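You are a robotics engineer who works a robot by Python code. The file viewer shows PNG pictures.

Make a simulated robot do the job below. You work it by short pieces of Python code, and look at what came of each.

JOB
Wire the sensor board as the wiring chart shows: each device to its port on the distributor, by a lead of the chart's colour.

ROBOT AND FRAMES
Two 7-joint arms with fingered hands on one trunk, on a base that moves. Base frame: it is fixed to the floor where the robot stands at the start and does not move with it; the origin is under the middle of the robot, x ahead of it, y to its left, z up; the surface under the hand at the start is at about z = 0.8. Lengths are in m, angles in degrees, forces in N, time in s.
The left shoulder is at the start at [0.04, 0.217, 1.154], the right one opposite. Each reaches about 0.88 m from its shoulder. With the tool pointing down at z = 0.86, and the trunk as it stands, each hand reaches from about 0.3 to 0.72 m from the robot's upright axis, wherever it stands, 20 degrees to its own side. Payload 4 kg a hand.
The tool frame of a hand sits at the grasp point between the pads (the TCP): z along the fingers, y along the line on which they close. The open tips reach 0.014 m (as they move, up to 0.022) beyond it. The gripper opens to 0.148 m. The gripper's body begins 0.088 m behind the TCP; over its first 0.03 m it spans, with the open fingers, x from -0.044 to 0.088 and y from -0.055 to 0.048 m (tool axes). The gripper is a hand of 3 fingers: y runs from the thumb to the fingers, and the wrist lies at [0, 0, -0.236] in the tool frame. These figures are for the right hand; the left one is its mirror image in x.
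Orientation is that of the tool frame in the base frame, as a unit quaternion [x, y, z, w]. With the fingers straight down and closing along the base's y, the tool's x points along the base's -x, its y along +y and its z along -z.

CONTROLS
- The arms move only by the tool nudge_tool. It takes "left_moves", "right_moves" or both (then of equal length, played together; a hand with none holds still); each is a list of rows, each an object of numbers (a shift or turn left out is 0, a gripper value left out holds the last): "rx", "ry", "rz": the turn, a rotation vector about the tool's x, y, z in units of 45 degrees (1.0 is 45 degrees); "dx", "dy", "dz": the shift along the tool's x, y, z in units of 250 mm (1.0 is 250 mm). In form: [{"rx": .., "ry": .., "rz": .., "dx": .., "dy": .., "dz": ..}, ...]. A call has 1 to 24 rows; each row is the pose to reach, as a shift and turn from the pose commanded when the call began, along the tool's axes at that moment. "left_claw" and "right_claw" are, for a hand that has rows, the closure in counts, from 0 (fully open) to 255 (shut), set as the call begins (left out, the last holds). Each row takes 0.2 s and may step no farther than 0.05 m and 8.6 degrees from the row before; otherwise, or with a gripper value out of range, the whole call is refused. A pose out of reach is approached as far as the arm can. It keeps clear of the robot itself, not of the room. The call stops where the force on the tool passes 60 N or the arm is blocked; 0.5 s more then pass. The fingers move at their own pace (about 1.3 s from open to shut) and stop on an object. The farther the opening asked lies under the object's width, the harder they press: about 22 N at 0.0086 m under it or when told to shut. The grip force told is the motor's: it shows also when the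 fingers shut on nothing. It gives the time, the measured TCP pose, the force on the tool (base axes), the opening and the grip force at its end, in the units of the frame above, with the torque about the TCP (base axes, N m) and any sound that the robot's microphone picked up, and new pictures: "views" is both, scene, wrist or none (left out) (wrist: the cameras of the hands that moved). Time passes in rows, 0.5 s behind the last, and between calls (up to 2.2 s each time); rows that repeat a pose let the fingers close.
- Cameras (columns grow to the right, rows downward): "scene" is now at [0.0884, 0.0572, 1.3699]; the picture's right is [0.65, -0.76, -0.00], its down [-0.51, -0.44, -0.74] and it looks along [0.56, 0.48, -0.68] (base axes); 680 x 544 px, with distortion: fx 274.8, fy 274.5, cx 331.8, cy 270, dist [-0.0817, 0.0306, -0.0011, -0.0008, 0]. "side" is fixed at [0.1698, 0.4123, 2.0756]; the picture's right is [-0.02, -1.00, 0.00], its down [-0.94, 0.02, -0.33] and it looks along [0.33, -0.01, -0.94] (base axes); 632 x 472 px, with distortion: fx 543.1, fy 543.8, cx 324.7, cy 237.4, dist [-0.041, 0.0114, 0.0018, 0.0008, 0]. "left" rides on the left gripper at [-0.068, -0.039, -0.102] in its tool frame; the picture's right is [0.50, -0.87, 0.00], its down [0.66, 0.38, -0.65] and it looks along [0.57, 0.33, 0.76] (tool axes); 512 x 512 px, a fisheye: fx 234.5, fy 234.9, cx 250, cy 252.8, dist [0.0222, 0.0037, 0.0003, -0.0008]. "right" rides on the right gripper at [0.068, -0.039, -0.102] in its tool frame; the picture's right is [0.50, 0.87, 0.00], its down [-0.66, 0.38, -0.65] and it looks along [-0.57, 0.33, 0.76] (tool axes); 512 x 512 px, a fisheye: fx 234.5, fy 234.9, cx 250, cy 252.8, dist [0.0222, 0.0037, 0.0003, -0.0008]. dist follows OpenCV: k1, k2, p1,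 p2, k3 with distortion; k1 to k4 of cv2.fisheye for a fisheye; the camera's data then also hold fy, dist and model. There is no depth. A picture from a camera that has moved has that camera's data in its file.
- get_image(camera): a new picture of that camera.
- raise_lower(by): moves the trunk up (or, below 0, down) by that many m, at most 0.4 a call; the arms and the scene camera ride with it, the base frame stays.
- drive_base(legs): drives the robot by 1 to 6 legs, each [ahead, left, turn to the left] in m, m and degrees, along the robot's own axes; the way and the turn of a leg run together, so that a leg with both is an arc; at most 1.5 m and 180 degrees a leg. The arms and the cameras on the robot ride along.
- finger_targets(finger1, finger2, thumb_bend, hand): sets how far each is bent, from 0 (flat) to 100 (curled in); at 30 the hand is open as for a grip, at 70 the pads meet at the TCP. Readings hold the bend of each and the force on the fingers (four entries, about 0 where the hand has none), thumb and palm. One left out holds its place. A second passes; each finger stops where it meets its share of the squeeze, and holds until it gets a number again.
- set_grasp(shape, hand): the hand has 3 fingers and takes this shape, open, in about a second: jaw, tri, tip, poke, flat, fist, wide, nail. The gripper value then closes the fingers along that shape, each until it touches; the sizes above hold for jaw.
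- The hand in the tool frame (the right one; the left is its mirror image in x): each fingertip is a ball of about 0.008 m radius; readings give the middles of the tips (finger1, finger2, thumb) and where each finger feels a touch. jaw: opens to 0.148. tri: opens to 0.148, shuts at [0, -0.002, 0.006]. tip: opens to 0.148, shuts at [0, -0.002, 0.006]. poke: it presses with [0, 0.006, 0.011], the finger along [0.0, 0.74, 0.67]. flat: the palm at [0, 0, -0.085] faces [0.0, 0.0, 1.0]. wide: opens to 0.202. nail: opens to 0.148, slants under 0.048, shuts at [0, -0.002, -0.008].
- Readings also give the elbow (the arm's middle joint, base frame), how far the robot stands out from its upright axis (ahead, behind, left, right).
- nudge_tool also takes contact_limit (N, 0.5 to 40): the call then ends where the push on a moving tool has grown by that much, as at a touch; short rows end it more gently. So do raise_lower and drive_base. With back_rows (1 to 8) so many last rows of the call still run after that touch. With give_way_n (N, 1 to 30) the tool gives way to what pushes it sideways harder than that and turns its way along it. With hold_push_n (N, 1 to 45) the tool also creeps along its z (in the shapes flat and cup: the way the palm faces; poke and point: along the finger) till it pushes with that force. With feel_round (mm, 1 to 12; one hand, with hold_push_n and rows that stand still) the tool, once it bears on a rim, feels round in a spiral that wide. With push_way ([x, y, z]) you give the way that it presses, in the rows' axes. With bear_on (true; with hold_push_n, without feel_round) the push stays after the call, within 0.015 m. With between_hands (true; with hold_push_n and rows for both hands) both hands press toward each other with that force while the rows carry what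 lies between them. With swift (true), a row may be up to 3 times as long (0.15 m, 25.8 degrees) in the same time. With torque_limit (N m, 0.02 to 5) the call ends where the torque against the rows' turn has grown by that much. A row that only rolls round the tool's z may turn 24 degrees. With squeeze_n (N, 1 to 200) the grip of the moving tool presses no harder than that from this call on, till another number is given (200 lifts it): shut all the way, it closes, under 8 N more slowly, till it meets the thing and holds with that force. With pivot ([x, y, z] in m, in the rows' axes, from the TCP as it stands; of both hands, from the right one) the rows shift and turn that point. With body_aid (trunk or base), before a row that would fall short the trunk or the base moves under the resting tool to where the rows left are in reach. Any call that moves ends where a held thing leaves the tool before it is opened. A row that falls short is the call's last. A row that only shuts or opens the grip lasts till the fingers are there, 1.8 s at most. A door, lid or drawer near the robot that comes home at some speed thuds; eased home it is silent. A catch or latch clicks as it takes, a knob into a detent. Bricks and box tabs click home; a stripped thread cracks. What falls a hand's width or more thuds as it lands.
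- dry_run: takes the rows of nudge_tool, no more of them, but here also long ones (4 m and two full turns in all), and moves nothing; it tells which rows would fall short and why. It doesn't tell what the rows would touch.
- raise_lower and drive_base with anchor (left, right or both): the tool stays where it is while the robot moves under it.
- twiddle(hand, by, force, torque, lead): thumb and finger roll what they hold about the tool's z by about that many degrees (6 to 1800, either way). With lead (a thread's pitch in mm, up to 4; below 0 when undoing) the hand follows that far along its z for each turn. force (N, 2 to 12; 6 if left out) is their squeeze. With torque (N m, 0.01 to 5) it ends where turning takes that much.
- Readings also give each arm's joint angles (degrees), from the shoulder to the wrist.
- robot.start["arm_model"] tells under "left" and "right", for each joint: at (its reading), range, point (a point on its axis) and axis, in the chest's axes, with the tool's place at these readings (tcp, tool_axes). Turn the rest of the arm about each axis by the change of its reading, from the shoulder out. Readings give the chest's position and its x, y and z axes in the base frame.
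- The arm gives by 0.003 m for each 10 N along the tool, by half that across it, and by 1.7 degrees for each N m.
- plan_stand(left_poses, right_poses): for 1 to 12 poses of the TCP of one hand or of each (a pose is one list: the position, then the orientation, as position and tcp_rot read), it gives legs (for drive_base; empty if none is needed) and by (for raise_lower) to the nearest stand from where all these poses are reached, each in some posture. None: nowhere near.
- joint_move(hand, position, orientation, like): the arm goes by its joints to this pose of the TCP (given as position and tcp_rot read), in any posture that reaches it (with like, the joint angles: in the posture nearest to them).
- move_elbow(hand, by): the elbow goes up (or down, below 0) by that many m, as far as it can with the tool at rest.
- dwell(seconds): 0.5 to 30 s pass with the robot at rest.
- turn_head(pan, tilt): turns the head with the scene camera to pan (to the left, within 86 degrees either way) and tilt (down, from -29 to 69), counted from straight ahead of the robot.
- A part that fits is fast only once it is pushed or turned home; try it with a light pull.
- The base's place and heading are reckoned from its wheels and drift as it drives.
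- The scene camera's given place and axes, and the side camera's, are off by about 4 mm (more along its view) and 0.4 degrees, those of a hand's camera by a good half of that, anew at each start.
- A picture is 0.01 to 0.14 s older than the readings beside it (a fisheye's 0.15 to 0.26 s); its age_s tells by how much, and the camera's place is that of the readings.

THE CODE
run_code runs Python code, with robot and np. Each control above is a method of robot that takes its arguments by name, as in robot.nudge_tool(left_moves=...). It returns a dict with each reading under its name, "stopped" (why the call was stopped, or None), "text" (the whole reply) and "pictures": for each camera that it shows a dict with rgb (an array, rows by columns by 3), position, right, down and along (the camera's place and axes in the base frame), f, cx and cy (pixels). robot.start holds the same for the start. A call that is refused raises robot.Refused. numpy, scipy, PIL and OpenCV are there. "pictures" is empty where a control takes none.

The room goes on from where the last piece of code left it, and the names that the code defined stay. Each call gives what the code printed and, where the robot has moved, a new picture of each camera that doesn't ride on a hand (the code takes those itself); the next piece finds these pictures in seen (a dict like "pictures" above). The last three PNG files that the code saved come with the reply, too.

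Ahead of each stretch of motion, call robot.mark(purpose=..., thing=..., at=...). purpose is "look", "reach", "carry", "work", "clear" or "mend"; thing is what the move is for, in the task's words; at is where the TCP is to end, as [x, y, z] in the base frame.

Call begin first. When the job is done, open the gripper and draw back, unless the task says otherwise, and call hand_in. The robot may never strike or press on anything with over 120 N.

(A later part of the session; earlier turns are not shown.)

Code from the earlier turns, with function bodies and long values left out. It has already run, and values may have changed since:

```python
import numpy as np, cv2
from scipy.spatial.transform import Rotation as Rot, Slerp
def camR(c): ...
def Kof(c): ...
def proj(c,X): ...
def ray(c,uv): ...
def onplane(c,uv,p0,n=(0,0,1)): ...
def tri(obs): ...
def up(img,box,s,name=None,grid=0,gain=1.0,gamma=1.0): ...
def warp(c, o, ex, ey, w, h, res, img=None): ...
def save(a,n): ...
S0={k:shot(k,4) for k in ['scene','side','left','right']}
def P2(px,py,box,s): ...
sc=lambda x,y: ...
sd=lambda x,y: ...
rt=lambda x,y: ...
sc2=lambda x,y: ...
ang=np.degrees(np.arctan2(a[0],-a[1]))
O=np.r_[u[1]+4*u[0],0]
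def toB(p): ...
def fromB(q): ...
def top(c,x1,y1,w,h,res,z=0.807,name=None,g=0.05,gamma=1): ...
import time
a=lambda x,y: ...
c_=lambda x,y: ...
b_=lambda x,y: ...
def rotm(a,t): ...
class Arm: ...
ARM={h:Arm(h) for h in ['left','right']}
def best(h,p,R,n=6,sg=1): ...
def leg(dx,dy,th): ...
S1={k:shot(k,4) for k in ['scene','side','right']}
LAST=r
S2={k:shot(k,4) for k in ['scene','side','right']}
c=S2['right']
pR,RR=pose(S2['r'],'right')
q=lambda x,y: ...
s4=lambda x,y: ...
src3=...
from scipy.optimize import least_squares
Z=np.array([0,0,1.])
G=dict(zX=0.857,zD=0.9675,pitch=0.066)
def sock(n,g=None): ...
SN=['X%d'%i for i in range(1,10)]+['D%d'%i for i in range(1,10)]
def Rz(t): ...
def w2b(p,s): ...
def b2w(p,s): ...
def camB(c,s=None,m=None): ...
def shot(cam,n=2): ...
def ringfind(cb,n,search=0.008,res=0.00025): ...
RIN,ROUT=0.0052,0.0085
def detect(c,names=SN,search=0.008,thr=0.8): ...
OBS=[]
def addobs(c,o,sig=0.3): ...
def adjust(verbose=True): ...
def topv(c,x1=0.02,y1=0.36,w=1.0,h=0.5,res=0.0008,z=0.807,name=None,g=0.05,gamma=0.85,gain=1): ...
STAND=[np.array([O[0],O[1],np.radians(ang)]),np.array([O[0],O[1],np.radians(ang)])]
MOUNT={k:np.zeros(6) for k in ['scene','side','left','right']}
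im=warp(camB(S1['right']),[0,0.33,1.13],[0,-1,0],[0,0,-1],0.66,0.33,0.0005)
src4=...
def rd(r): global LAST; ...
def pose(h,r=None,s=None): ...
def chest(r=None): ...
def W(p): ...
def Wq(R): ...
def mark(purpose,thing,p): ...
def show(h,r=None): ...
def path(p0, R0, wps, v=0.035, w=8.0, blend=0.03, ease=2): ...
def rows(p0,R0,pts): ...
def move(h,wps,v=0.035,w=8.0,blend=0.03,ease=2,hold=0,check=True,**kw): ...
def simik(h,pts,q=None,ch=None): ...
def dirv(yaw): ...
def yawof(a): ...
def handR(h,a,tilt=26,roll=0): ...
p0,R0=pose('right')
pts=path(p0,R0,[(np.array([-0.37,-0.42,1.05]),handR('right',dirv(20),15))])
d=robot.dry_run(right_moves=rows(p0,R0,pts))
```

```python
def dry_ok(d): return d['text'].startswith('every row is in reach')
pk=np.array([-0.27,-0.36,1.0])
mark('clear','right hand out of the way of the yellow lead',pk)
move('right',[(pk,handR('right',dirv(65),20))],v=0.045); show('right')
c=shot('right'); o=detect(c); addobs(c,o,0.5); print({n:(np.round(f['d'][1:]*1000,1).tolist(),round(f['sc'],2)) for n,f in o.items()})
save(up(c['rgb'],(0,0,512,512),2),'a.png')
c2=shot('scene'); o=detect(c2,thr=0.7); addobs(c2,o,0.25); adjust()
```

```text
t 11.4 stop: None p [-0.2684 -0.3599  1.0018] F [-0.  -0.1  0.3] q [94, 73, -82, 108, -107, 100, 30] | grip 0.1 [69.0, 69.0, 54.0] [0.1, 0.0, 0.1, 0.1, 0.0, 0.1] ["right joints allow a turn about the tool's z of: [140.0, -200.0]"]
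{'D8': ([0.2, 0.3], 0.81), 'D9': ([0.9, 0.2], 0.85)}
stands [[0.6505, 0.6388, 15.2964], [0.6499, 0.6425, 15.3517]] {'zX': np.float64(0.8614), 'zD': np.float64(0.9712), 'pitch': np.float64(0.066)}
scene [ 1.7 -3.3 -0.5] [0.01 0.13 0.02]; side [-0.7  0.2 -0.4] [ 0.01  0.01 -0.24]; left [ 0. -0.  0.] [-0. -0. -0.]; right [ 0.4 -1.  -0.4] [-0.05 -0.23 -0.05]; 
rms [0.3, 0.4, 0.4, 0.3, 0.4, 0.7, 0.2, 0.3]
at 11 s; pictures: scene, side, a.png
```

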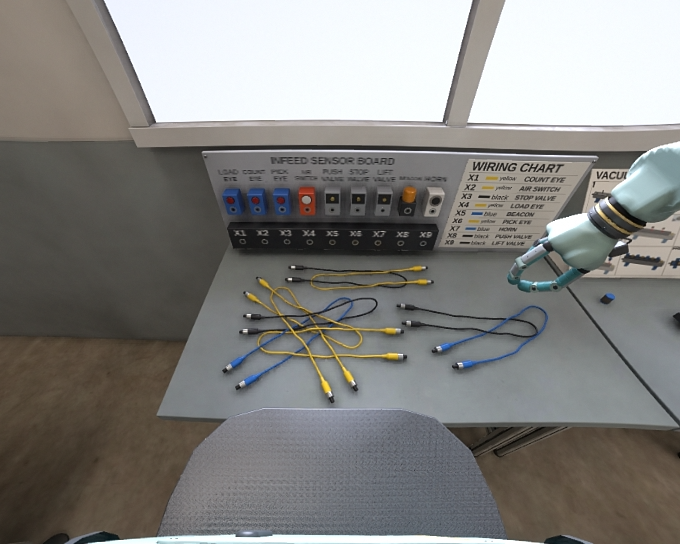

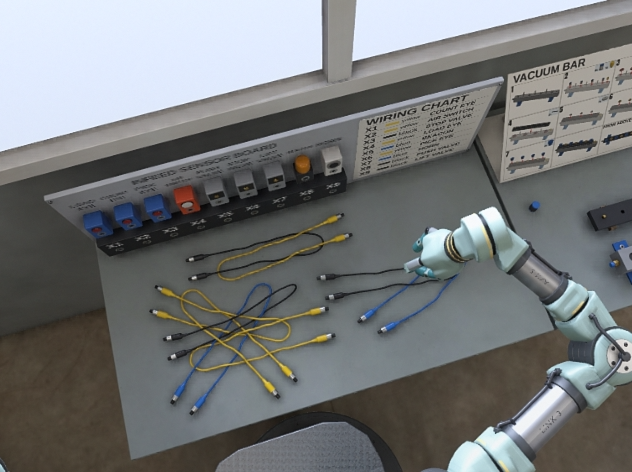

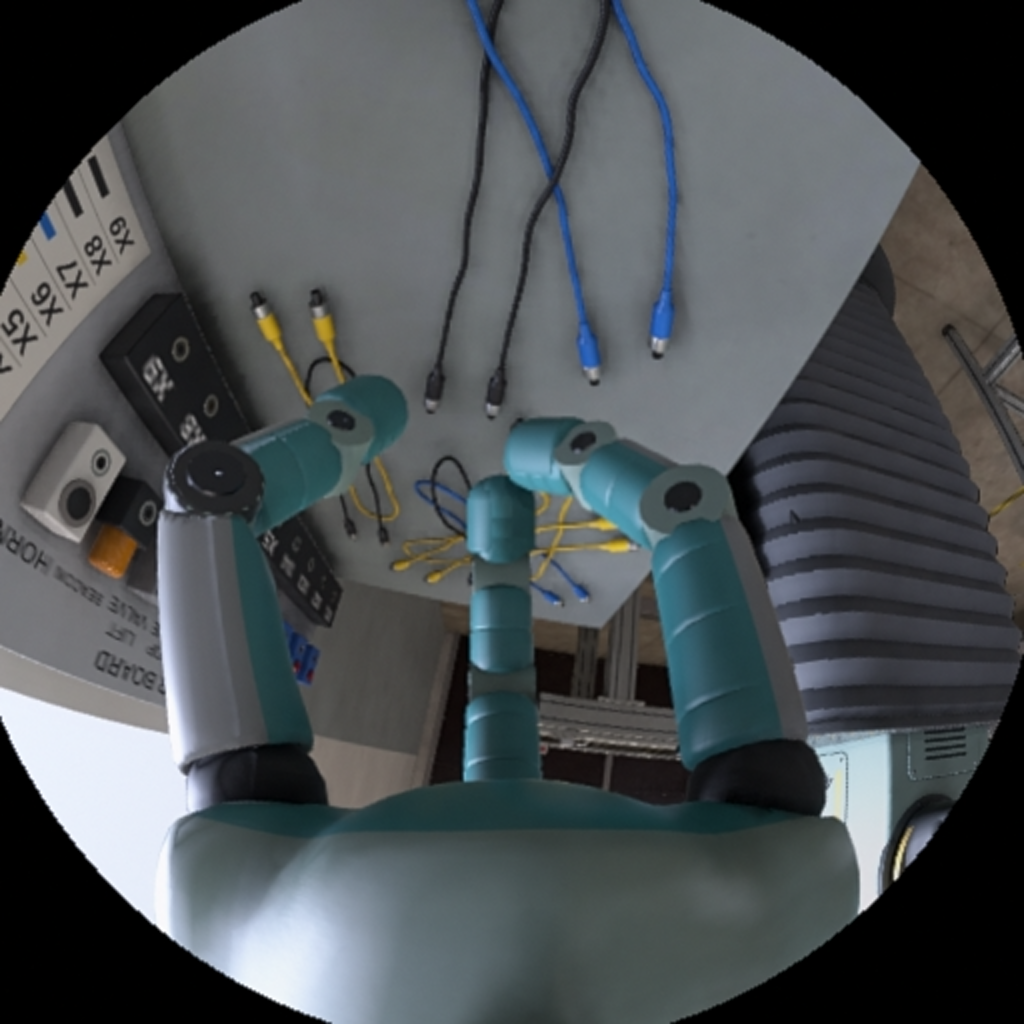

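```python
def base(r=None):
    x,y,t=(r or LAST)['robot x, y, heading']; s=STAND[-1]
    return np.r_[w2b([x,y,0],s)[:2],t-np.degrees(s[2])]
def drive(y,x=-0.725,th=0):
    b=base(); d=Rz(np.radians(b[2])).T@np.array([x-b[0],y-b[1],0])
    r=rd(robot.drive_base(legs=[leg(d[0],d[1],th-b[2])])); STAND.append(STAND[-1].copy())
    c=shot('scene'); o=detect(c,search=0.012,thr=0.7); addobs(c,o,0.25); adjust(); print('stop',r['stopped'],'base',base(),len(o))
SC1=c2; SD1=shot('side')
mark('reach','yellow lead for X6',pose('left')[0]+[0,-0.18,0])
drive(-0.19)
cp,cR=chest()
av=dirv(-88); R=handR('left',av,26); pg=np.array([-0.105,-0.25,0.815]); ph=pg+[-0.02,0.02,0.10]
for p in [pg,ph]:
    b=best('left',cR.T@(p-cp),cR.T@R,n=8); print(b)
q1=np.radians(b[1]); q0=np.radians(LAST['left_joint angles'])
for t in np.linspace(0,1,11):
    p,RR,P,A=ARM['left'].fk(q0+(q1-q0)*t); print(np.round(cR@p+cp,2),np.round(cR@RR[:,2],2),np.round(cR@P[3]+cp,2),np.round(cR@P[5]+cp,2))
print(robot.plan_stand(left_poses=[W(pg)+Wq(R)])['text'])
```

```text
stands [[0.6504, 0.6388, 15.3067], [0.6499, 0.6425, 15.3429], [0.6498, 0.6426, 15.3913]] {'zX': np.float64(0.8613), 'zD': np.float64(0.9711), 'pitch': np.float64(0.066)}
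scene [ 2.2 -3.6 -0.6] [0.03 0.16 0.01]; side [-0.7  0.2 -0.5] [ 0.01  0.01 -0.23]; left [-0. -0.  0.] [-0. -0.  0.]; right [ 0.4 -1.1 -0.4] [-0.05 -0.23 -0.05]; 
rms [0.3, 0.4, 0.4, 0.3, 0.4, 0.7, 0.2, 0.3, 0.2]
stop None base [-0.7258 -0.1858 -0.6913] 18
(np.float64(27.481168410865315), array([  77,    4,  -89,   48, -100,   74,   19]), array([ 0.3936,  0.2136, -0.0792]))
(np.float64(35.79814214615657), array([  85,   13,  -85,   65, -105,   83,   28]), array([ 0.3976,  0.2666, -0.029 ]))
[-0.68  0.31  1.24] [ 0.  0. -1.] [-0.46  0.15  1.42] [-0.68  0.31  1.48]
[-0.73  0.27  1.31] [-0.34 -0.01 -0.94] [-0.44  0.14  1.4 ] [-0.65  0.27  1.53]
[-0.75  0.19  1.39] [-0.62 -0.08 -0.78] [-0.42  0.13  1.38] [-0.6   0.21  1.58]
[-0.72  0.09  1.46] [-0.79 -0.23 -0.58] [-0.39  0.12  1.36] [-0.54  0.15  1.6 ]
[-0.66 -0.01  1.51] [-0.82 -0.42 -0.39] [-0.38  0.12  1.34] [-0.46  0.09  1.6 ]
[-0.56 -0.12  1.51] [-0.74 -0.62 -0.27] [-0.36  0.11  1.31] [-0.38  0.02  1.57]
[-0.44 -0.21  1.46] [-0.58 -0.77 -0.26] [-0.34  0.1   1.28] [-0.31 -0.03  1.52]
[-0.33 -0.28  1.36] [-0.38 -0.85 -0.36] [-0.33  0.09  1.24] [-0.24 -0.07  1.44]
[-0.23 -0.3   1.22] [-0.2  -0.82 -0.53] [-0.32  0.09  1.2 ] [-0.18 -0.11  1.35]
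[-0.16 -0.28  1.07] [-0.06 -0.68 -0.73] [-0.32  0.08  1.17] [-0.14 -0.12  1.24]
[-0.12 -0.23  0.92] [ 0.03 -0.43 -0.9 ] [-0.32  0.08  1.13] [-0.13 -0.12  1.13]
legs: [[0.075, -0.075, 0.0]]
by: -0.2
at 14 s; pictures: scene, side
```

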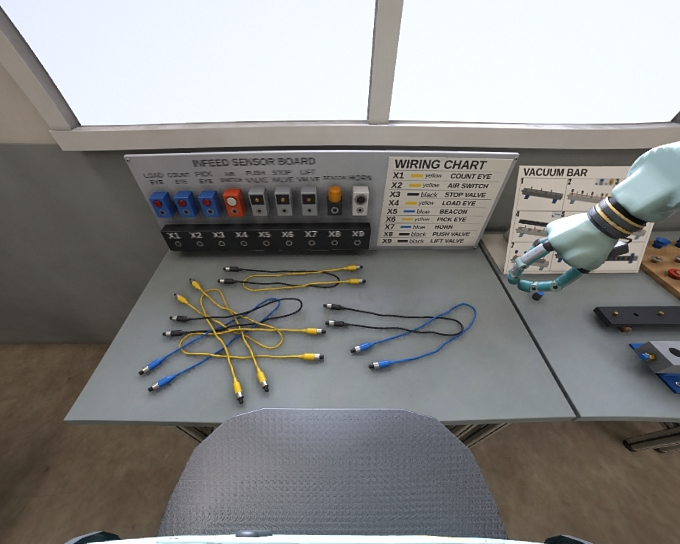

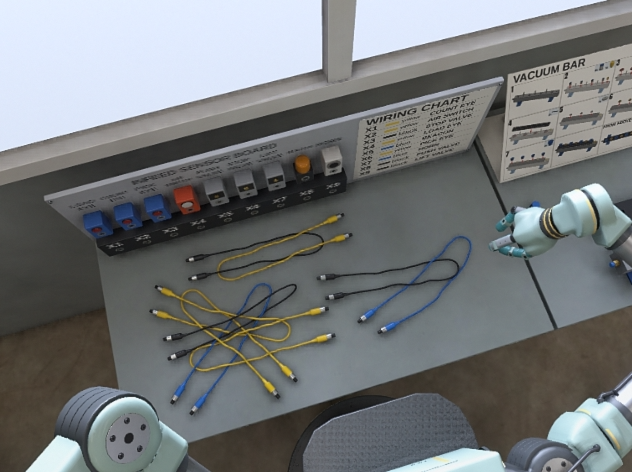

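```python
p0,R0=pose('left'); print(p0,R0)
ph=np.array([-0.135,-0.20,0.93])
wps=[(np.array([-0.40,0.22,1.12]),handR('left',dirv(-140),8)),(ph,R)]
pts=path(p0,R0,wps,v=0.045,blend=0.12); print(len(pts))
for o in simik('left',pts)[::2]: print(np.round(o[0]).astype(int).tolist(),round(o[1],4),np.round(o[2][3],2))
print(robot.dry_run(left_moves=rows(p0,R0,pts[:23]+[(pg,R)]))['text'])
```

```text
[-0.6729  0.3172  1.2406] [[-0.9999  0.01   -0.0003]
 [ 0.01    0.9999 -0.002 ]
 [ 0.0003 -0.002  -1.    ]]
21
[134, 16, 45, 110, -1, 121, 84] 0.0 [-0.45  0.14  1.41]
[123, 9, 50, 115, 0, 125, 96] 0.0 [-0.39  0.11  1.37]
[114, 1, 57, 117, 0, 132, 113] 0.0 [-0.35  0.05  1.32]
[107, -8, 63, 115, 0, 141, 132] 0.0 [-0.34  0.    1.27]
[102, -17, 68, 112, -1, 151, 148] 0.0 [-0.34 -0.05  1.24]
[99, -22, 73, 110, -3, 161, 161] 0.0273 [-0.34 -0.08  1.22]
[97, -22, 78, 109, -1, 163, 171] 0.0887 [-0.34 -0.08  1.2 ]
[95, -22, 83, 107, -1, 163, 171] 0.1669 [-0.33 -0.08  1.19]
[93, -22, 87, 102, 1, 163, 171] 0.2543 [-0.33 -0.08  1.18]
[91, -22, 90, 92, 3, 163, 171] 0.3541 [-0.33 -0.08  1.16]
[90, -22, 93, 64, 2, 163, 171] 0.4603 [-0.33 -0.08  1.15]
left hand would fall short: row 11, 12, 13, 14, 15, 16, 17, 18, 19, 20, 21, 22 (row 11: joint 2, 6 at its end (1 is at the shoulder); short by 0.019 m and 2.0 degrees; another posture of the arm reaches the last pose; with body_aid the robot looks for a place from which the rows are in reach)
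left fingertips at the last pose, as now bent (base frame): [[0.557, 0.42, 0.778], [0.595, 0.298, 0.841], [0.693, 0.395, 0.809]]
at 14 s; pictures: scene, side
```

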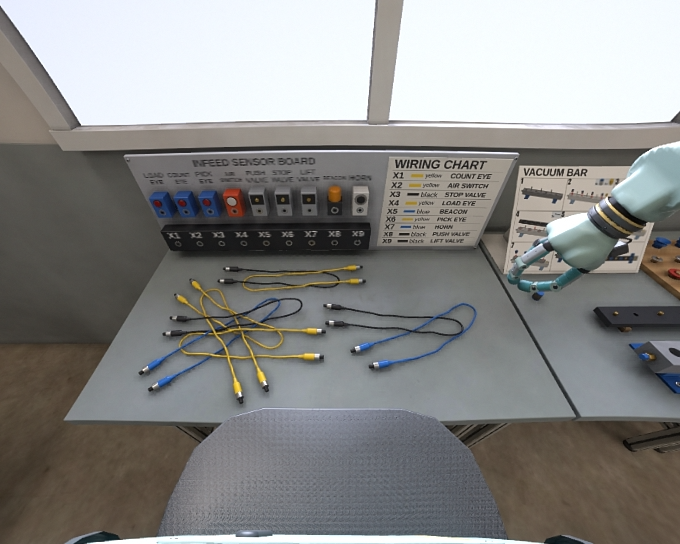

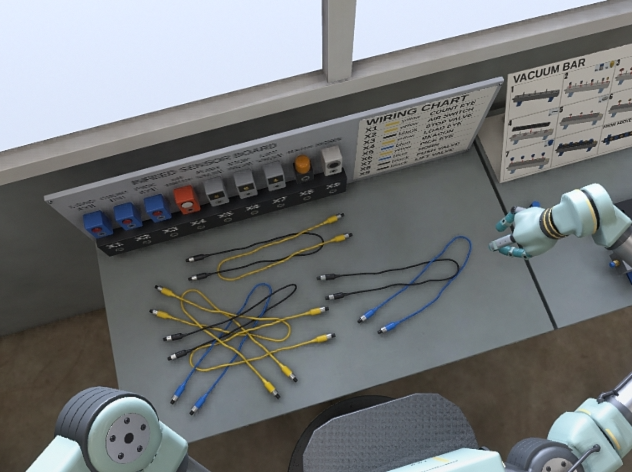

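```python
for pm,yw,tl in [((-0.30,0.05,1.05),-90,26),((-0.33,0.22,1.1),-100,15),((-0.35,0.3,1.15),-120,10),((-0.25,-0.05,1.02),-88,26)]:
    pm=np.array(pm); Rm=handR('left',dirv(yw),tl)
    q,e,P=ARM['left'].ik(cR.T@(pm-cp),cR.T@Rm,np.radians([100,30,-80,100,-100,100,30]),it=40,k=0.02)
    dev=[];hd=[]
    for t in np.linspace(0,1,21):
        p,RR,P,A=ARM['left'].fk(q0+(q-q0)*t); p=cR@p+cp; u=(pm-p0)/np.linalg.norm(pm-p0); s=np.clip((p-p0)@u,0,np.linalg.norm(pm-p0)); dev.append(np.linalg.norm(p-p0-s*u)); hd.append(np.linalg.norm(p-[-0.68,-0.186,1.37]))
    print(pm,np.round(np.degrees(q)),round(e,4),round(max(dev),2),round(min(hd),2))
```

```text
[-0.3   0.05  1.05] [ 98.  64. -80. 112. -95. 101.  20.] 0.0 0.33 0.17
[-0.33  0.22  1.1 ] [ 123.   73.  -99.   97. -112.  134.  -29.] 0.0 0.35 0.21
[-0.35  0.3   1.15] [ 149.   70. -127.   84. -125.  150.  -76.] 0.0 0.38 0.2
[-0.25 -0.05  1.02] [ 94.  48. -82. 107. -99.  92.  35.] 0.0 0.36 0.15
at 14 s; pictures: none, as the robot has not moved
```

```python
pm=np.array([-0.27,0.0,1.04]); Rm=handR('left',dirv(-88),24)
q,e,P=ARM['left'].ik(cR.T@(pm-cp),cR.T@Rm,np.radians([100,30,-80,100,-100,100,30]),it=40,k=0.02); print(np.degrees(q),e)
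mark('reach','yellow lead for X6',pm)
try:
    r=rd(robot.joint_move(hand='left',position=W(pm),orientation=Wq(Rm),like=[float(v) for v in np.degrees(q)])); show('left'); print(r['left_elbow'],chest()[0])
except robot.Refused as e: print('refused',e)
```

```text
[ 98.0306  54.5664 -82.1623 109.457  -97.9374  97.492   29.3782] 2.116266441682937e-16
t 20.9 stop: None p [-0.269  -0.0008  1.0395] F [ 0.2 -0.3 -0.1] q [97, 54, -80, 110, -99, 99, 30] | grip 0.1 [30.0, 30.0, 30.0] [0.0, 0.0, 0.0, 0.1, 0.0, 0.0] []
[0.1386, 0.8193, 1.1873] [-0.72   -0.1864  1.1536]
at 21 s; pictures: scene, side
```

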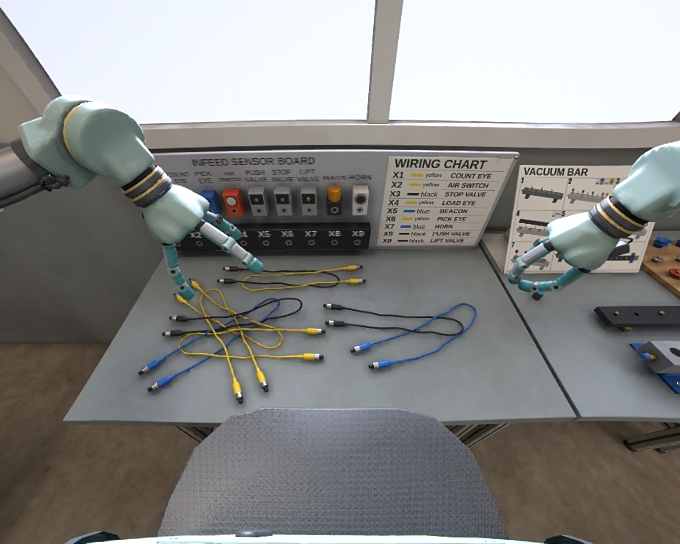

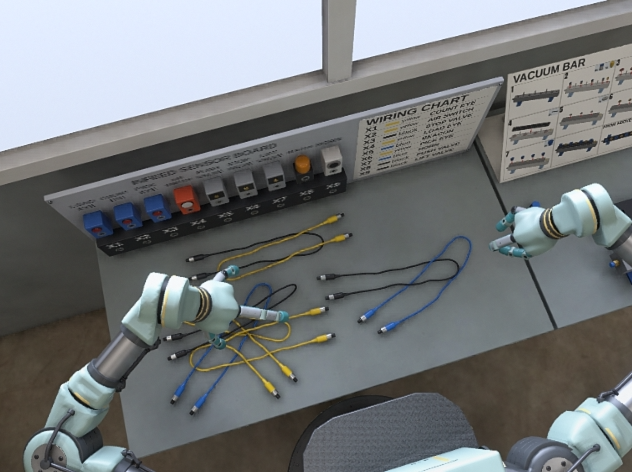

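```python
src5=r'''
ZT=0.800; RP=0.007; GD=0.0335
def grasp_pose(h,T,a,tilt=26,roll=-3,gy=-0.0125,gd=None,zt=None):
    a=np.array([a[0],a[1],0.]); a/=np.linalg.norm(a); R=handR(h,a,tilt,roll)
    C=np.array([T[0],T[1],0])-a*(GD if gd is None else gd)
    p=C-R@np.array([0,gy,0.006])
    rear=np.array([0.007 if h=='right' else -0.007,0.004,0.006])
    p[2]=(ZT if zt is None else zt)+0.008-(R@rear)[2]
    return p,R
def look(h,sig=0.5,thr=0.8,adj=True,names=SN):
    c=shot(h); c['r']=LAST; o=detect(c,names,thr=thr)
    o={n:f for n,f in o.items() if n not in USED}
    addobs(c,o,sig); print(h,'sockets',{n:np.round(f['d'][1:]*1000,1).tolist() for n,f in o.items()})
    if adj and o: adjust()
    return c
'''
open('lib5.py','w').write(src5); exec(src5); USED=set()
cL0=look('left')
pg,R=grasp_pose('left',[-0.104,-0.285],dirv(-88)); ph=pg+[0,0,0.045]
mark('reach','yellow lead for X6',ph)
rd(robot.finger_targets(finger1=70,finger2=70,thumb_bend=55,hand='left'))
move('left',[(ph+[-0.02,0.03,0.05],R),(ph,R)],v=0.04); show('left'); print(LAST['left_fingertips'])
cL1=look('left')
save(up(cL1['rgb'],(0,0,512,512),2),'a.png')
topv(cL1,-0.02,-0.19,0.13,0.12,0.00013,g=0.01,name='b.png')
```

```text
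left sockets {'D7': [6.3, -5.0], 'D9': [6.9, -6.2]}
stands [[0.6495, 0.6397, 15.3432], [0.6494, 0.6436, 15.3701], [0.6492, 0.6437, 15.4183]] {'zX': np.float64(0.8593), 'zD': np.float64(0.9691), 'pitch': np.float64(0.066)}
scene [ 1.4 -2.1  0.6] [0.04 0.19 0.03]; side [-1.1  0.8  1. ] [ 0.05  0.03 -0.19]; left [0.3 4.6 1. ] [ 0.11 -0.02 -0.1 ]; right [ 0.8 -2.   1.1] [-0.07 -0.3  -0.02]; 
rms [0.3, 0.4, 0.4, 0.3, 0.4, 0.8, 0.2, 0.3, 0.2, 0.5]
t 25.7 stop: None p [-0.1178 -0.2491  0.8583] F [ 0.4  0.4 -0.6] q [80, 7, -85, 55, -104, 83, 23] | grip 0.0 [69.0, 70.0, 55.0] [0.0, 0.0, 0.0, 0.1, 0.1, 0.0] ["left joints allow a turn about the tool's z of: [190.0, -150.0]"]
[[-0.0081, 0.0042, 0.0058], [0.0069, 0.0051, 0.0058], [0.0001, -0.0364, 0.0052]]
left sockets {}
at 26 s; pictures: scene, side, a.png, b.png
```

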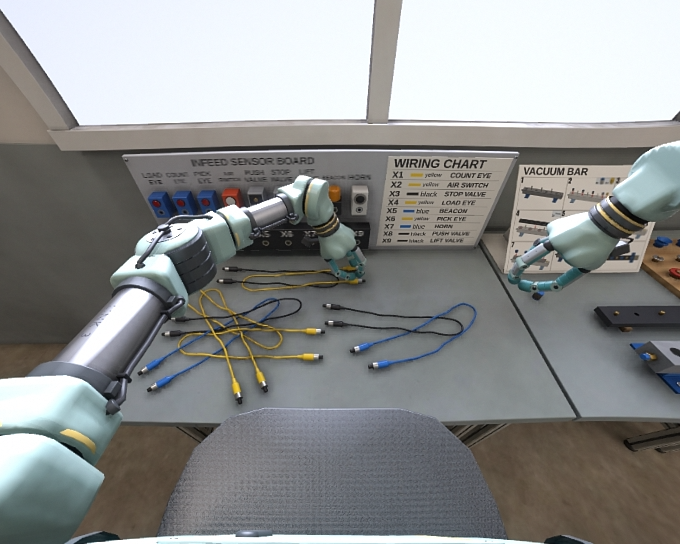

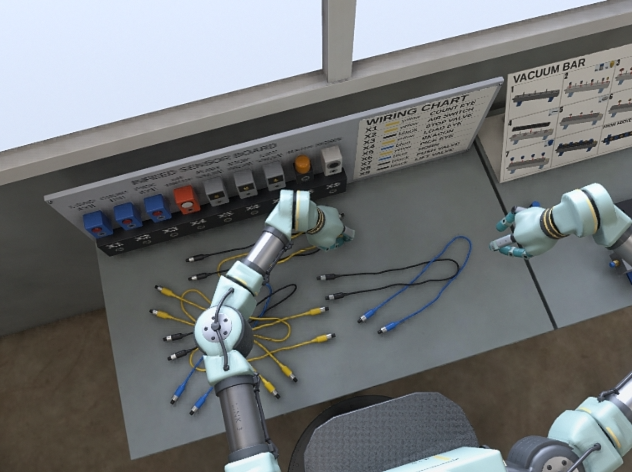

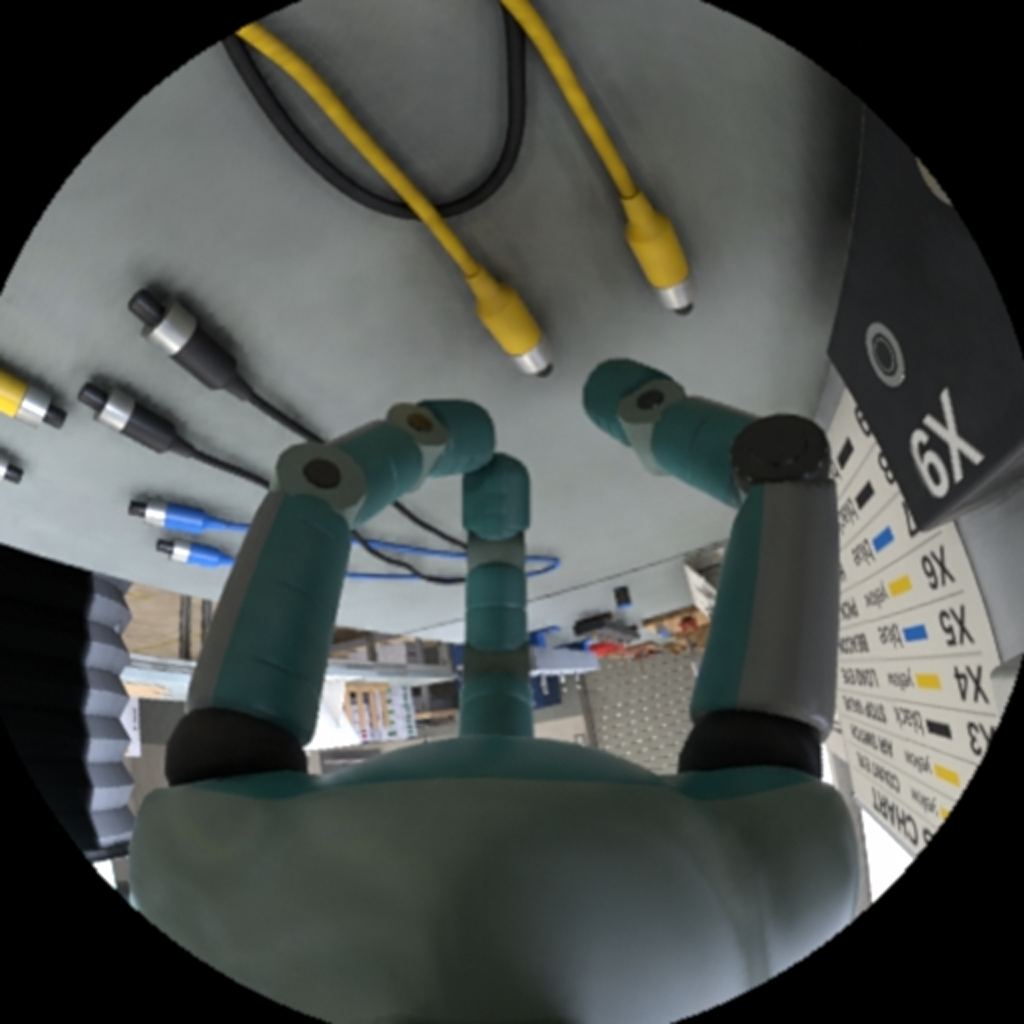

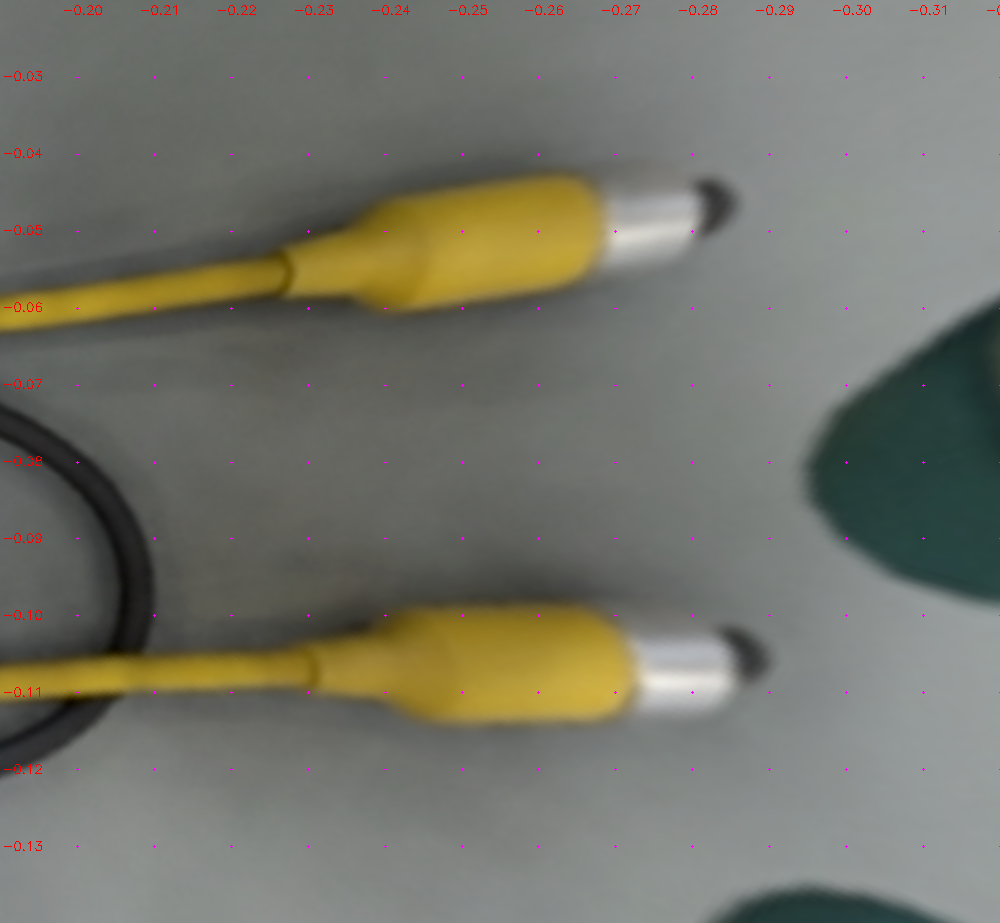

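```python
cb=camB(cL1)
f=ringfind(cb,'X9',0.008); print(f['d'],f['sc'])
a1=cv2.resize(warp(cb,sock('X9')+[0,0.02,0.02],[0,-1,0],[0,0,-1],0.04,0.04,0.0001),None,fx=1,fy=1)
a1=((a1/255.)**0.6*255).astype(np.uint8).copy()
for k in range(0,400,50): cv2.line(a1,(k,195),(k,205),(255,0,0),1); cv2.line(a1,(195,k),(205,k),(255,0,0),1)
a2=topv(cL1,-0.165,-0.155,0.10,0.04,0.0001,g=0.01,gamma=0.6)
save(np.hstack([a1,a2]),'a.png')
im=warp(camB(cL0),[0,0.33,1.05],[0,-1,0],[0,0,-1],0.66,0.25,0.0005).copy()
for n in SN: s=sock(n); cv2.circle(im,(int((0.33-s[1])/0.0005),int((1.05-s[2])/0.0005)),2,(255,0,255),-1)
save(im,'b.png')
save(np.vstack([topv(cL0,-0.02,0.15,0.5,0.2,0.0004,g=0.02),topv(SD1,-0.02,0.15,0.5,0.2,0.0004,g=0.02)]),'c.png')
```

```text
[ 0.     -0.0012  0.0023] 0.5739051103591919
at 26 s; pictures: a.png, b.png, c.png
```

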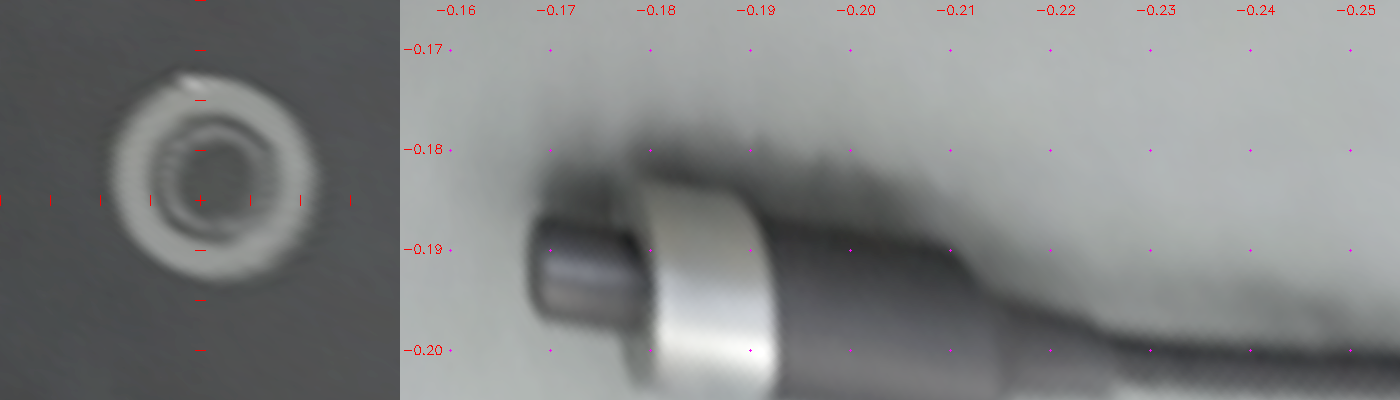

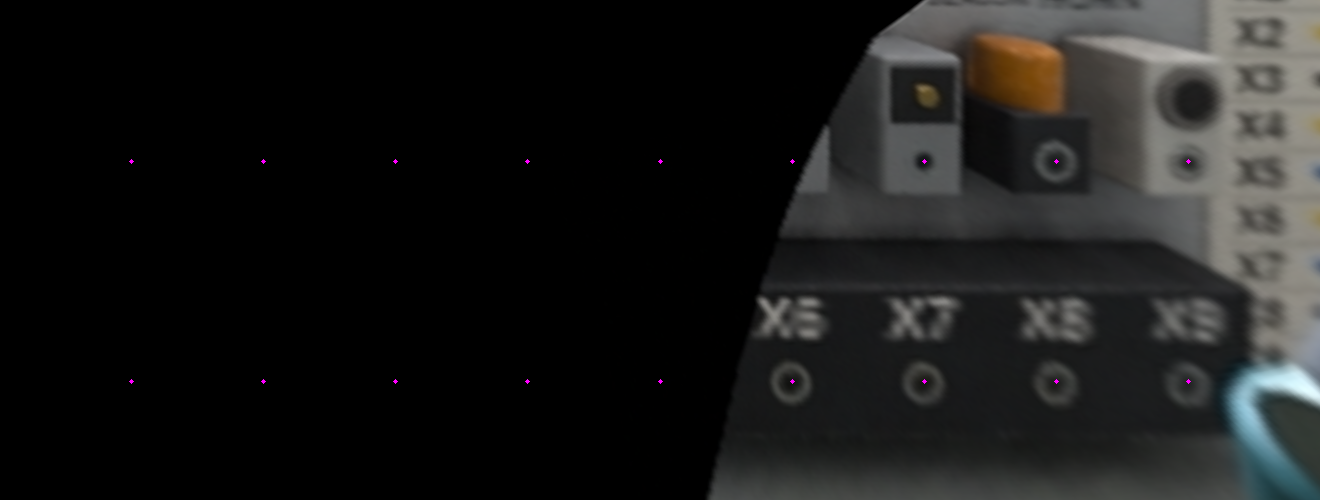

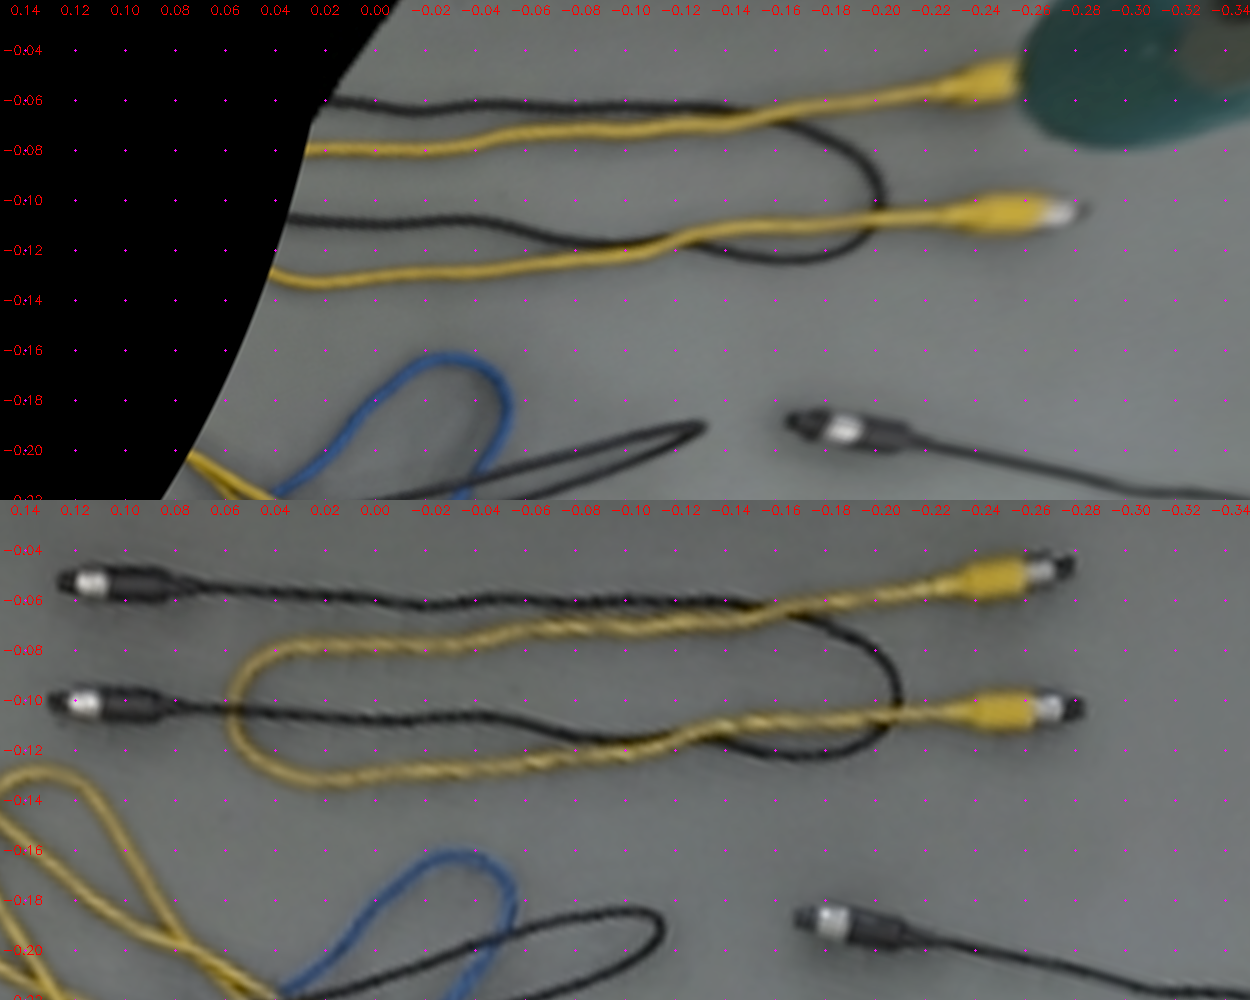

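```python
src3=src3.replace("T=np.where(r<RIN,0.,np.where(r<ROUT,1.,outer)).astype(np.float32)","T=np.where(r<RIN,np.where((r>0.0040)&(r<0.0052),0.4,0.),np.where(r<ROUT,1.,outer)).astype(np.float32)").replace("RIN,ROUT=0.0052,0.0085","RIN,ROUT=0.0063,0.0100").replace("k=int(0.0105/res)","k=int(0.013/res)").replace("hw=search+0.011","hw=search+0.0135")
_O=OBS; open('lib3.py','w').write(src3); _G=dict(G); exec(src3); G.update(_G); OBS=_O[:-2]
for c in [cL0,cL1]:
    o=detect(c,thr=0.72); print({n:(np.round(f['d'][1:]*1000,1).tolist(),round(f['sc'],2)) for n,f in o.items()}); addobs(c,o,0.5)
adjust()
src6=r'''
from scipy.optimize import minimize
from scipy.ndimage import map_coordinates, gaussian_filter
PROF=dict(rt=0.0047,s1=0.0100,rn=0.0073,s2=0.0210,rb=0.0073,s3=0.0420,s4=0.0450,rk=0.0043,s5=0.0555,re=0.0030)
def prad(s,P):
    return np.where(s<0,0,np.where(s<P['s1'],P['rt'],np.where(s<P['s2'],P['rn'],np.interp(s,[P['s3'],P['s4'],P['s5']],[P['rb'],P['rk'],P['re']],right=0.002))))
def plug_edges(T,a,cpos,P=None):
    P=P or PROF; v=cpos-T; ax=v@a; e1=v-ax*a; d=np.linalg.norm(e1); e1/=d; e2=np.cross(a,e1)
    S=[];A=[];Rr=[];Tg=[];Wt=[]
    for s0,s1,n,w in [(0.001,P['s1']-.001,4,1),(P['s1']+.001,P['s2']-.001,5,1),(P['s2']+.001,P['s3']-.001,10,1),(P['s3']+.0003,P['s4']-.0003,3,1),(P['s4']+.001,P['s5']-.001,5,1)]:
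        s=np.linspace(s0,s1,n); r=prad(s,P)
        for sg in(1,-1):
            S+=list(s);Rr+=list(r);A+=list(sg*np.arccos(r/d));Tg+=[0]*n;Wt+=[w]*n
    for s,r,w in [(0.0003,P['rt']-.0003,1),(P['s1']+.0001,P['rn'],1),(P['s2'],P['rn'],1.5),(P['s5'],P['re'],.7)]:
        n=12 if r>0.005 else 8
        an=np.linspace(-1.25,1.25,n)
        if -ax<s and s<0.015: an=an+np.pi    # seen from ahead: the far rim makes the outline
        S+=[s]*n;Rr+=[r]*n;A+=list(an);Tg+=[1]*n;Wt+=[w]*n
    S=np.array(S);A=np.array(A);Rr=np.array(Rr);Tg=np.array(Tg);Wt=np.array(Wt,float)
    def pt(S,Rr,A): return T-S[:,None]*a+Rr[:,None]*(np.cos(A)[:,None]*e1+np.sin(A)[:,None]*e2)
    X=pt(S,Rr,A); S2=S+(Tg==0)*0.0002; X2=pt(S2,np.where(Tg==0,prad(S2,P),Rr),A+(Tg==1)*0.03)
    u=cpos-X; u/=np.linalg.norm(u,axis=1)[:,None]; Y=X[:,None]+u[:,None]*np.linspace(0.001,0.03,24)[None,:,None]-T
    sy=-(Y@a); ry=np.linalg.norm(Y+sy[...,None]*a,axis=2); vis=~((ry<prad(sy,P)-0.0004).any(1))
    return X,X2,Wt*vis
def grads(c,sig):
    lab=cv2.cvtColor(np.clip(c['rgb']/255,0,1).astype(np.float32)**0.8,cv2.COLOR_RGB2Lab); lab[...,1:]*=0.7
    return [np.stack([gaussian_filter(lab[...,k],sig,order=o) for k in range(3)]) for o in[(0,1),(1,0)]]
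def fmask(c):
    I=c['rgb']; m=((I[...,1]>1.3*I[...,0]+4)&(I[...,2]<1.35*I[...,1])&(I[...,2]>0.8*I[...,1])).astype(np.uint8)
    m=cv2.morphologyEx(m,cv2.MORPH_OPEN,np.ones((4,4),np.uint8)); return cv2.GaussianBlur(1-cv2.dilate(m,np.ones((3,3),np.uint8)).astype(np.float32),(0,0),1)
def pscore(cb,gr,mk,T,a,P=None):
    X,X2,w=plug_edges(T,a,cb['position'],P); u=proj(cb,X); t=proj(cb,X2)-u; t/=np.linalg.norm(t,axis=1)[:,None]+1e-12
    co=[u[:,1],u[:,0]]
    g=np.array([-t[:,1]*map_coordinates(gr[0][k],co,order=1)+t[:,0]*map_coordinates(gr[1][k],co,order=1) for k in range(3)])
    m=np.linalg.norm(g,axis=0); w=w*map_coordinates(mk,co,order=1)
    return float((np.sqrt(m+0.3)*w).sum()/(0.7*w.sum()+25))
def dirvp(yaw,pit): y,p=np.radians([yaw,pit]); return np.array([np.cos(y)*np.cos(p),np.sin(y)*np.cos(p),np.sin(p)])
def fit_lying(c,T,yaw,rng_=0.006,yr=8,z=None,free=False,cb=None):
    cb=cb or camB(c); mk=fmask(c); z=ZT+RP if z is None else z; a0=dirv(yaw); l0=np.cross(Z,a0); C0=np.array([T[0],T[1],z])-0.028*a0
    def Ta(x):
        a=dirvp(yaw+x[2]*2,x[3]*2 if len(x)>3 else 0); return C0+(x[0]*a0+x[1]*l0)*0.001+0.028*a,a
    g=grads(c,1.8); n=rng_*1000
    cand=sorted([(-pscore(cb,g,mk,*Ta([i,j,k])),i,j,k) for i in np.arange(-n,n+.1,2) for j in np.arange(-n,n+.1,1.5) for k in np.arange(-yr/2,yr/2+.1,2)])[:3]
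    g=grads(c,0.9); best_=None
    for cd in cand:
        x0=np.array(list(cd[1:])+([0] if free else []),float)
        o=minimize(lambda x:-pscore(cb,g,mk,*Ta(x)),x0,method='Nelder-Mead',options=dict(initial_simplex=np.vstack([x0,x0+0.8*np.eye(len(x0))]),xatol=0.03,fatol=1e-4))
        if best_ is None or o.fun<best_.fun: best_=o
    T,a=Ta(best_.x); return T,a,-best_.fun
def view(cb,target,half,size=500,upv=(0,0,1),gamma=0.75):
    # upright pinhole view about a point
    o=cb['position']; d=target-o; D=np.linalg.norm(d); d/=D; r=np.cross(d,upv); r/=np.linalg.norm(r); dn=np.cross(d,r); res=2*half/size
    im=warp(cb,target-r*half-dn*half,r,dn,2*half+res/2,2*half+res/2,res); im=((im/255.)**gamma*255).astype(np.uint8).copy()
    def pp(X):
        X=np.atleast_2d(X)-o; Y=X*(D/(X@d))[:,None]+o-target; return np.c_[(Y@r+half)/res,(Y@dn+half)/res]
    return im,pp
def dots(im,uv,col=(255,0,0),r=1):
    for u in uv: cv2.circle(im,(int(round(u[0]*8)),int(round(u[1]*8))),r*8,col,-1,cv2.LINE_AA,3)
def plugview(c,T,a,half=0.04,size=500,h=None,cb=None,ctr=0.024):
    cb=cb or camB(c); im,pp=view(cb,T-ctr*a,half,size,upv=(0,0,1) if c['name'] in('left','right') else (1,0,0))
    X,_,w=plug_edges(T,a,cb['position']); dots(im,pp(X[w>0]))
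    if h:
        p,R=pose(h,c['r'])
        for t in c['r'][h+'_fingertips']:
            X=p+R@np.array(t); u=pp(X)[0]; rr=0.008/np.linalg.norm(X-cb['position'])*np.linalg.norm(T-ctr*a-cb['position'])/(2*half/size)
            cv2.circle(im,(int(u[0]),int(u[1])),int(rr),(255,0,255),1,cv2.LINE_AA)
    return im
'''
open('lib6.py','w').write(src6); exec(src6)
t0=time.time(); ims=[]
for T,yw in [((-0.105,-0.286),-89),((-0.047,-0.281),-82),((-0.190,-0.168),80)]:
    T,a,s=fit_lying(cL1,T,yw,0.004,4); print(T,yawof(a),s); ims.append(plugview(cL1,T,a))
print(time.time()-t0)
save(np.hstack(ims),'a.png')
p,R=pose('left'); save(plugview(cL1,p+R@[0,-0.012,0.006]+0.024*dirv(-88),dirv(-88),0.045,700,'left'),'b.png')
```

```text
{'X6': ([0.7, -0.5], 0.98), 'X7': ([0.5, -0.7], 0.96), 'X8': ([0.4, -1.0], 0.93), 'X9': ([0.1, -1.6], 0.9), 'D7': ([0.4, 0.2], 0.91), 'D8': ([0.4, 0.2], 0.95), 'D9': ([-0.1, -0.9], 0.96)}
{'X9': ([-1.3, 2.2], 0.97)}
stands [[0.6496, 0.6397, 15.3404], [0.6495, 0.6436, 15.3708], [0.6493, 0.6436, 15.4131]] {'zX': np.float64(0.8602), 'zD': np.float64(0.9701), 'pitch': np.float64(0.066)}
scene [ 1.4 -2.6  0.1] [0.02 0.19 0.03]; side [-1.   0.7  0.3] [ 0.04  0.03 -0.19]; left [0.5 1.1 1.6] [ 0.36 -0.08 -0.63]; right [ 0.7 -1.4  0.5] [-0.07 -0.3  -0.02]; 
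rms [0.3, 0.4, 0.4, 0.3, 0.4, 0.8, 0.2, 0.3, 0.2, 0.2, 0.3]
[-0.1037 -0.2829  0.807 ] -89.05324723481496 2.740619026480873
[-0.0462 -0.2793  0.807 ] -81.20261573529166 2.7876623348767637
[-0.1853 -0.167   0.807 ] 79.47528988369812 2.4154465693183536
2.7046122550964355
at 26 s; pictures: a.png, b.png
```

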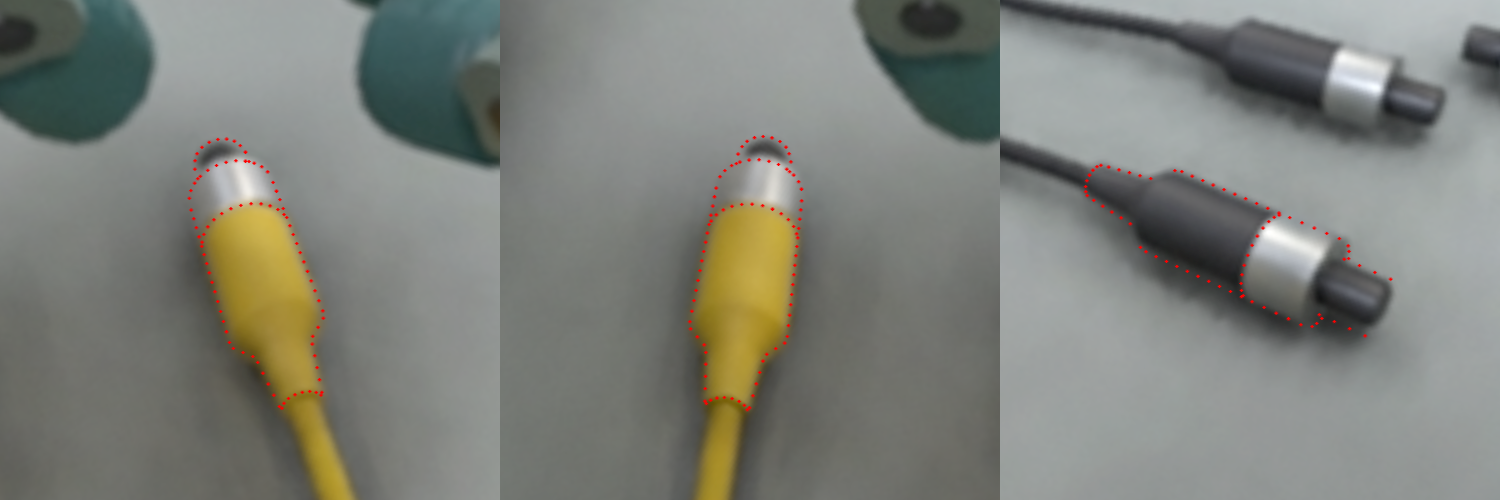

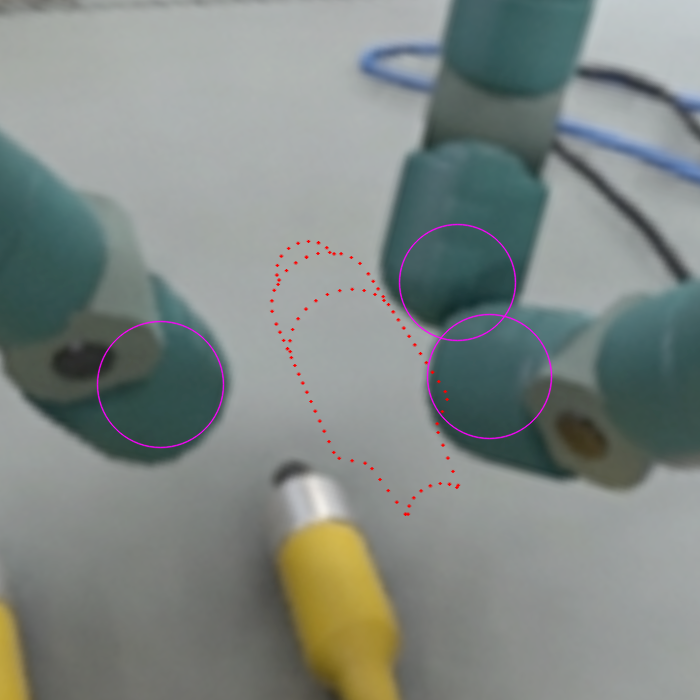

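```python
T1,a1,s=fit_lying(cL1,(-0.104,-0.283),-89,0.002,2)
def grasp_pose(h,T,a,tilt=24,roll=-3,gy=-0.0135,gd=None,zt=None,psi=0):
    a=np.array([a[0],a[1],0.]); a/=np.linalg.norm(a); R=handR(h,Rz(np.radians(psi*(1 if h=='left' else -1)))@a,tilt,roll)
    C=np.array([T[0],T[1],0])-a*(GD if gd is None else gd)
    p=C-R@np.array([0,gy,0.006])
    rear=np.array(LAST[h+'_fingertips'][0])
    p[2]=(ZT if zt is None else zt)+0.008-(R@rear)[2]
    return p,R
pg,R=grasp_pose('left',T1,a1,psi=4); print(pg)
mark('reach','yellow lead for X6',pg)
move('left',[(pg+[0,0,0.018],R),(pg+[0,0,0.009],R)],v=0.02,blend=0.01); show('left')
p,Rm=pose('left'); print(p-pg, np.degrees(Rot.from_matrix(Rm@R.T).as_rotvec()))
move('left',[(pg+[0,0,-0.005],R)],v=0.002,ease=0,contact_limit=2.5); show('left'); print(LAST['left_fingertips'],pose('left')[0]-pg)
cL2=look('left',thr=0.85)
T2,a2,s=fit_lying(cL2,T1,yawof(a1),0.003,2); print(T2,yawof(a2),s)
save(np.hstack([plugview(cL2,T2,a2,0.04,700,'left'),plugview(cL2,T1,a1,0.04,700)]),'a.png')
```

```text
[-0.1176 -0.2481  0.8164]
t 26.6 stop: None p [-0.1168 -0.2492  0.826 ] F [-0.1  0.  -0.5] q [78, 6, -86, 54, -106, 79, 27] | grip 0.1 [69.0, 70.0, 55.0] [0.0, 0.0, 0.1, 0.1, 0.0, 0.1] ["left joints allow a turn about the tool's z of: [200.0, -150.0]"]
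[ 0.0008 -0.0011  0.0096] [-0.2081 -0.1316 -0.0109]
t 28.8 stop: stopped in row 8 (left hand): the force on the tool changed by as much as was asked; the commanded pose now lies on the row's line, as far along as the tool got p [-0.1189 -0.2474  0.8177] F [ 0.7 -0.2  0.4] q [77, 7, -86, 54, -106, 78, 27] | grip 0.0 [70.0, 70.0, 55.0] [0.1, 0.0, 0.1, 0.1, 0.0, 0.0] ["left joints allow a turn about the tool's z of: [200.0, -150.0]", "stopped in row 8 (left hand): the force on the tool changed by as much as was asked; the commanded pose now lies on the row's line, as far along as the tool got"]
[[-0.0073, 0.0042, 0.0066], [0.0082, 0.0044, 0.0066], [0.0, -0.0345, 0.005]] [-0.0013  0.0006  0.0013]
left sockets {'X9': [2.2, -0.9]}
stands [[0.6496, 0.64, 15.3419], [0.6495, 0.6438, 15.3659], [0.6494, 0.644, 15.418]] {'zX': np.float64(0.8599), 'zD': np.float64(0.9698), 'pitch': np.float64(0.066)}
scene [ 1.2 -2.6 -0. ] [0.03 0.19 0.03]; side [-1.1  0.7  0.1] [ 0.04  0.03 -0.19]; left [-0.3  2.5  1.5] [ 0.17 -0.11 -0.55]; right [ 0.8 -1.5  0.6] [-0.06 -0.3  -0.01]; 
rms [0.3, 0.4, 0.4, 0.3, 0.3, 0.8, 0.2, 0.3, 0.2, 0.3, 2.9, 0.9]
[-0.1028 -0.2805  0.807 ] -88.07401030037829 2.3854006905212035
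at 29 s; pictures: scene, side, a.png
```

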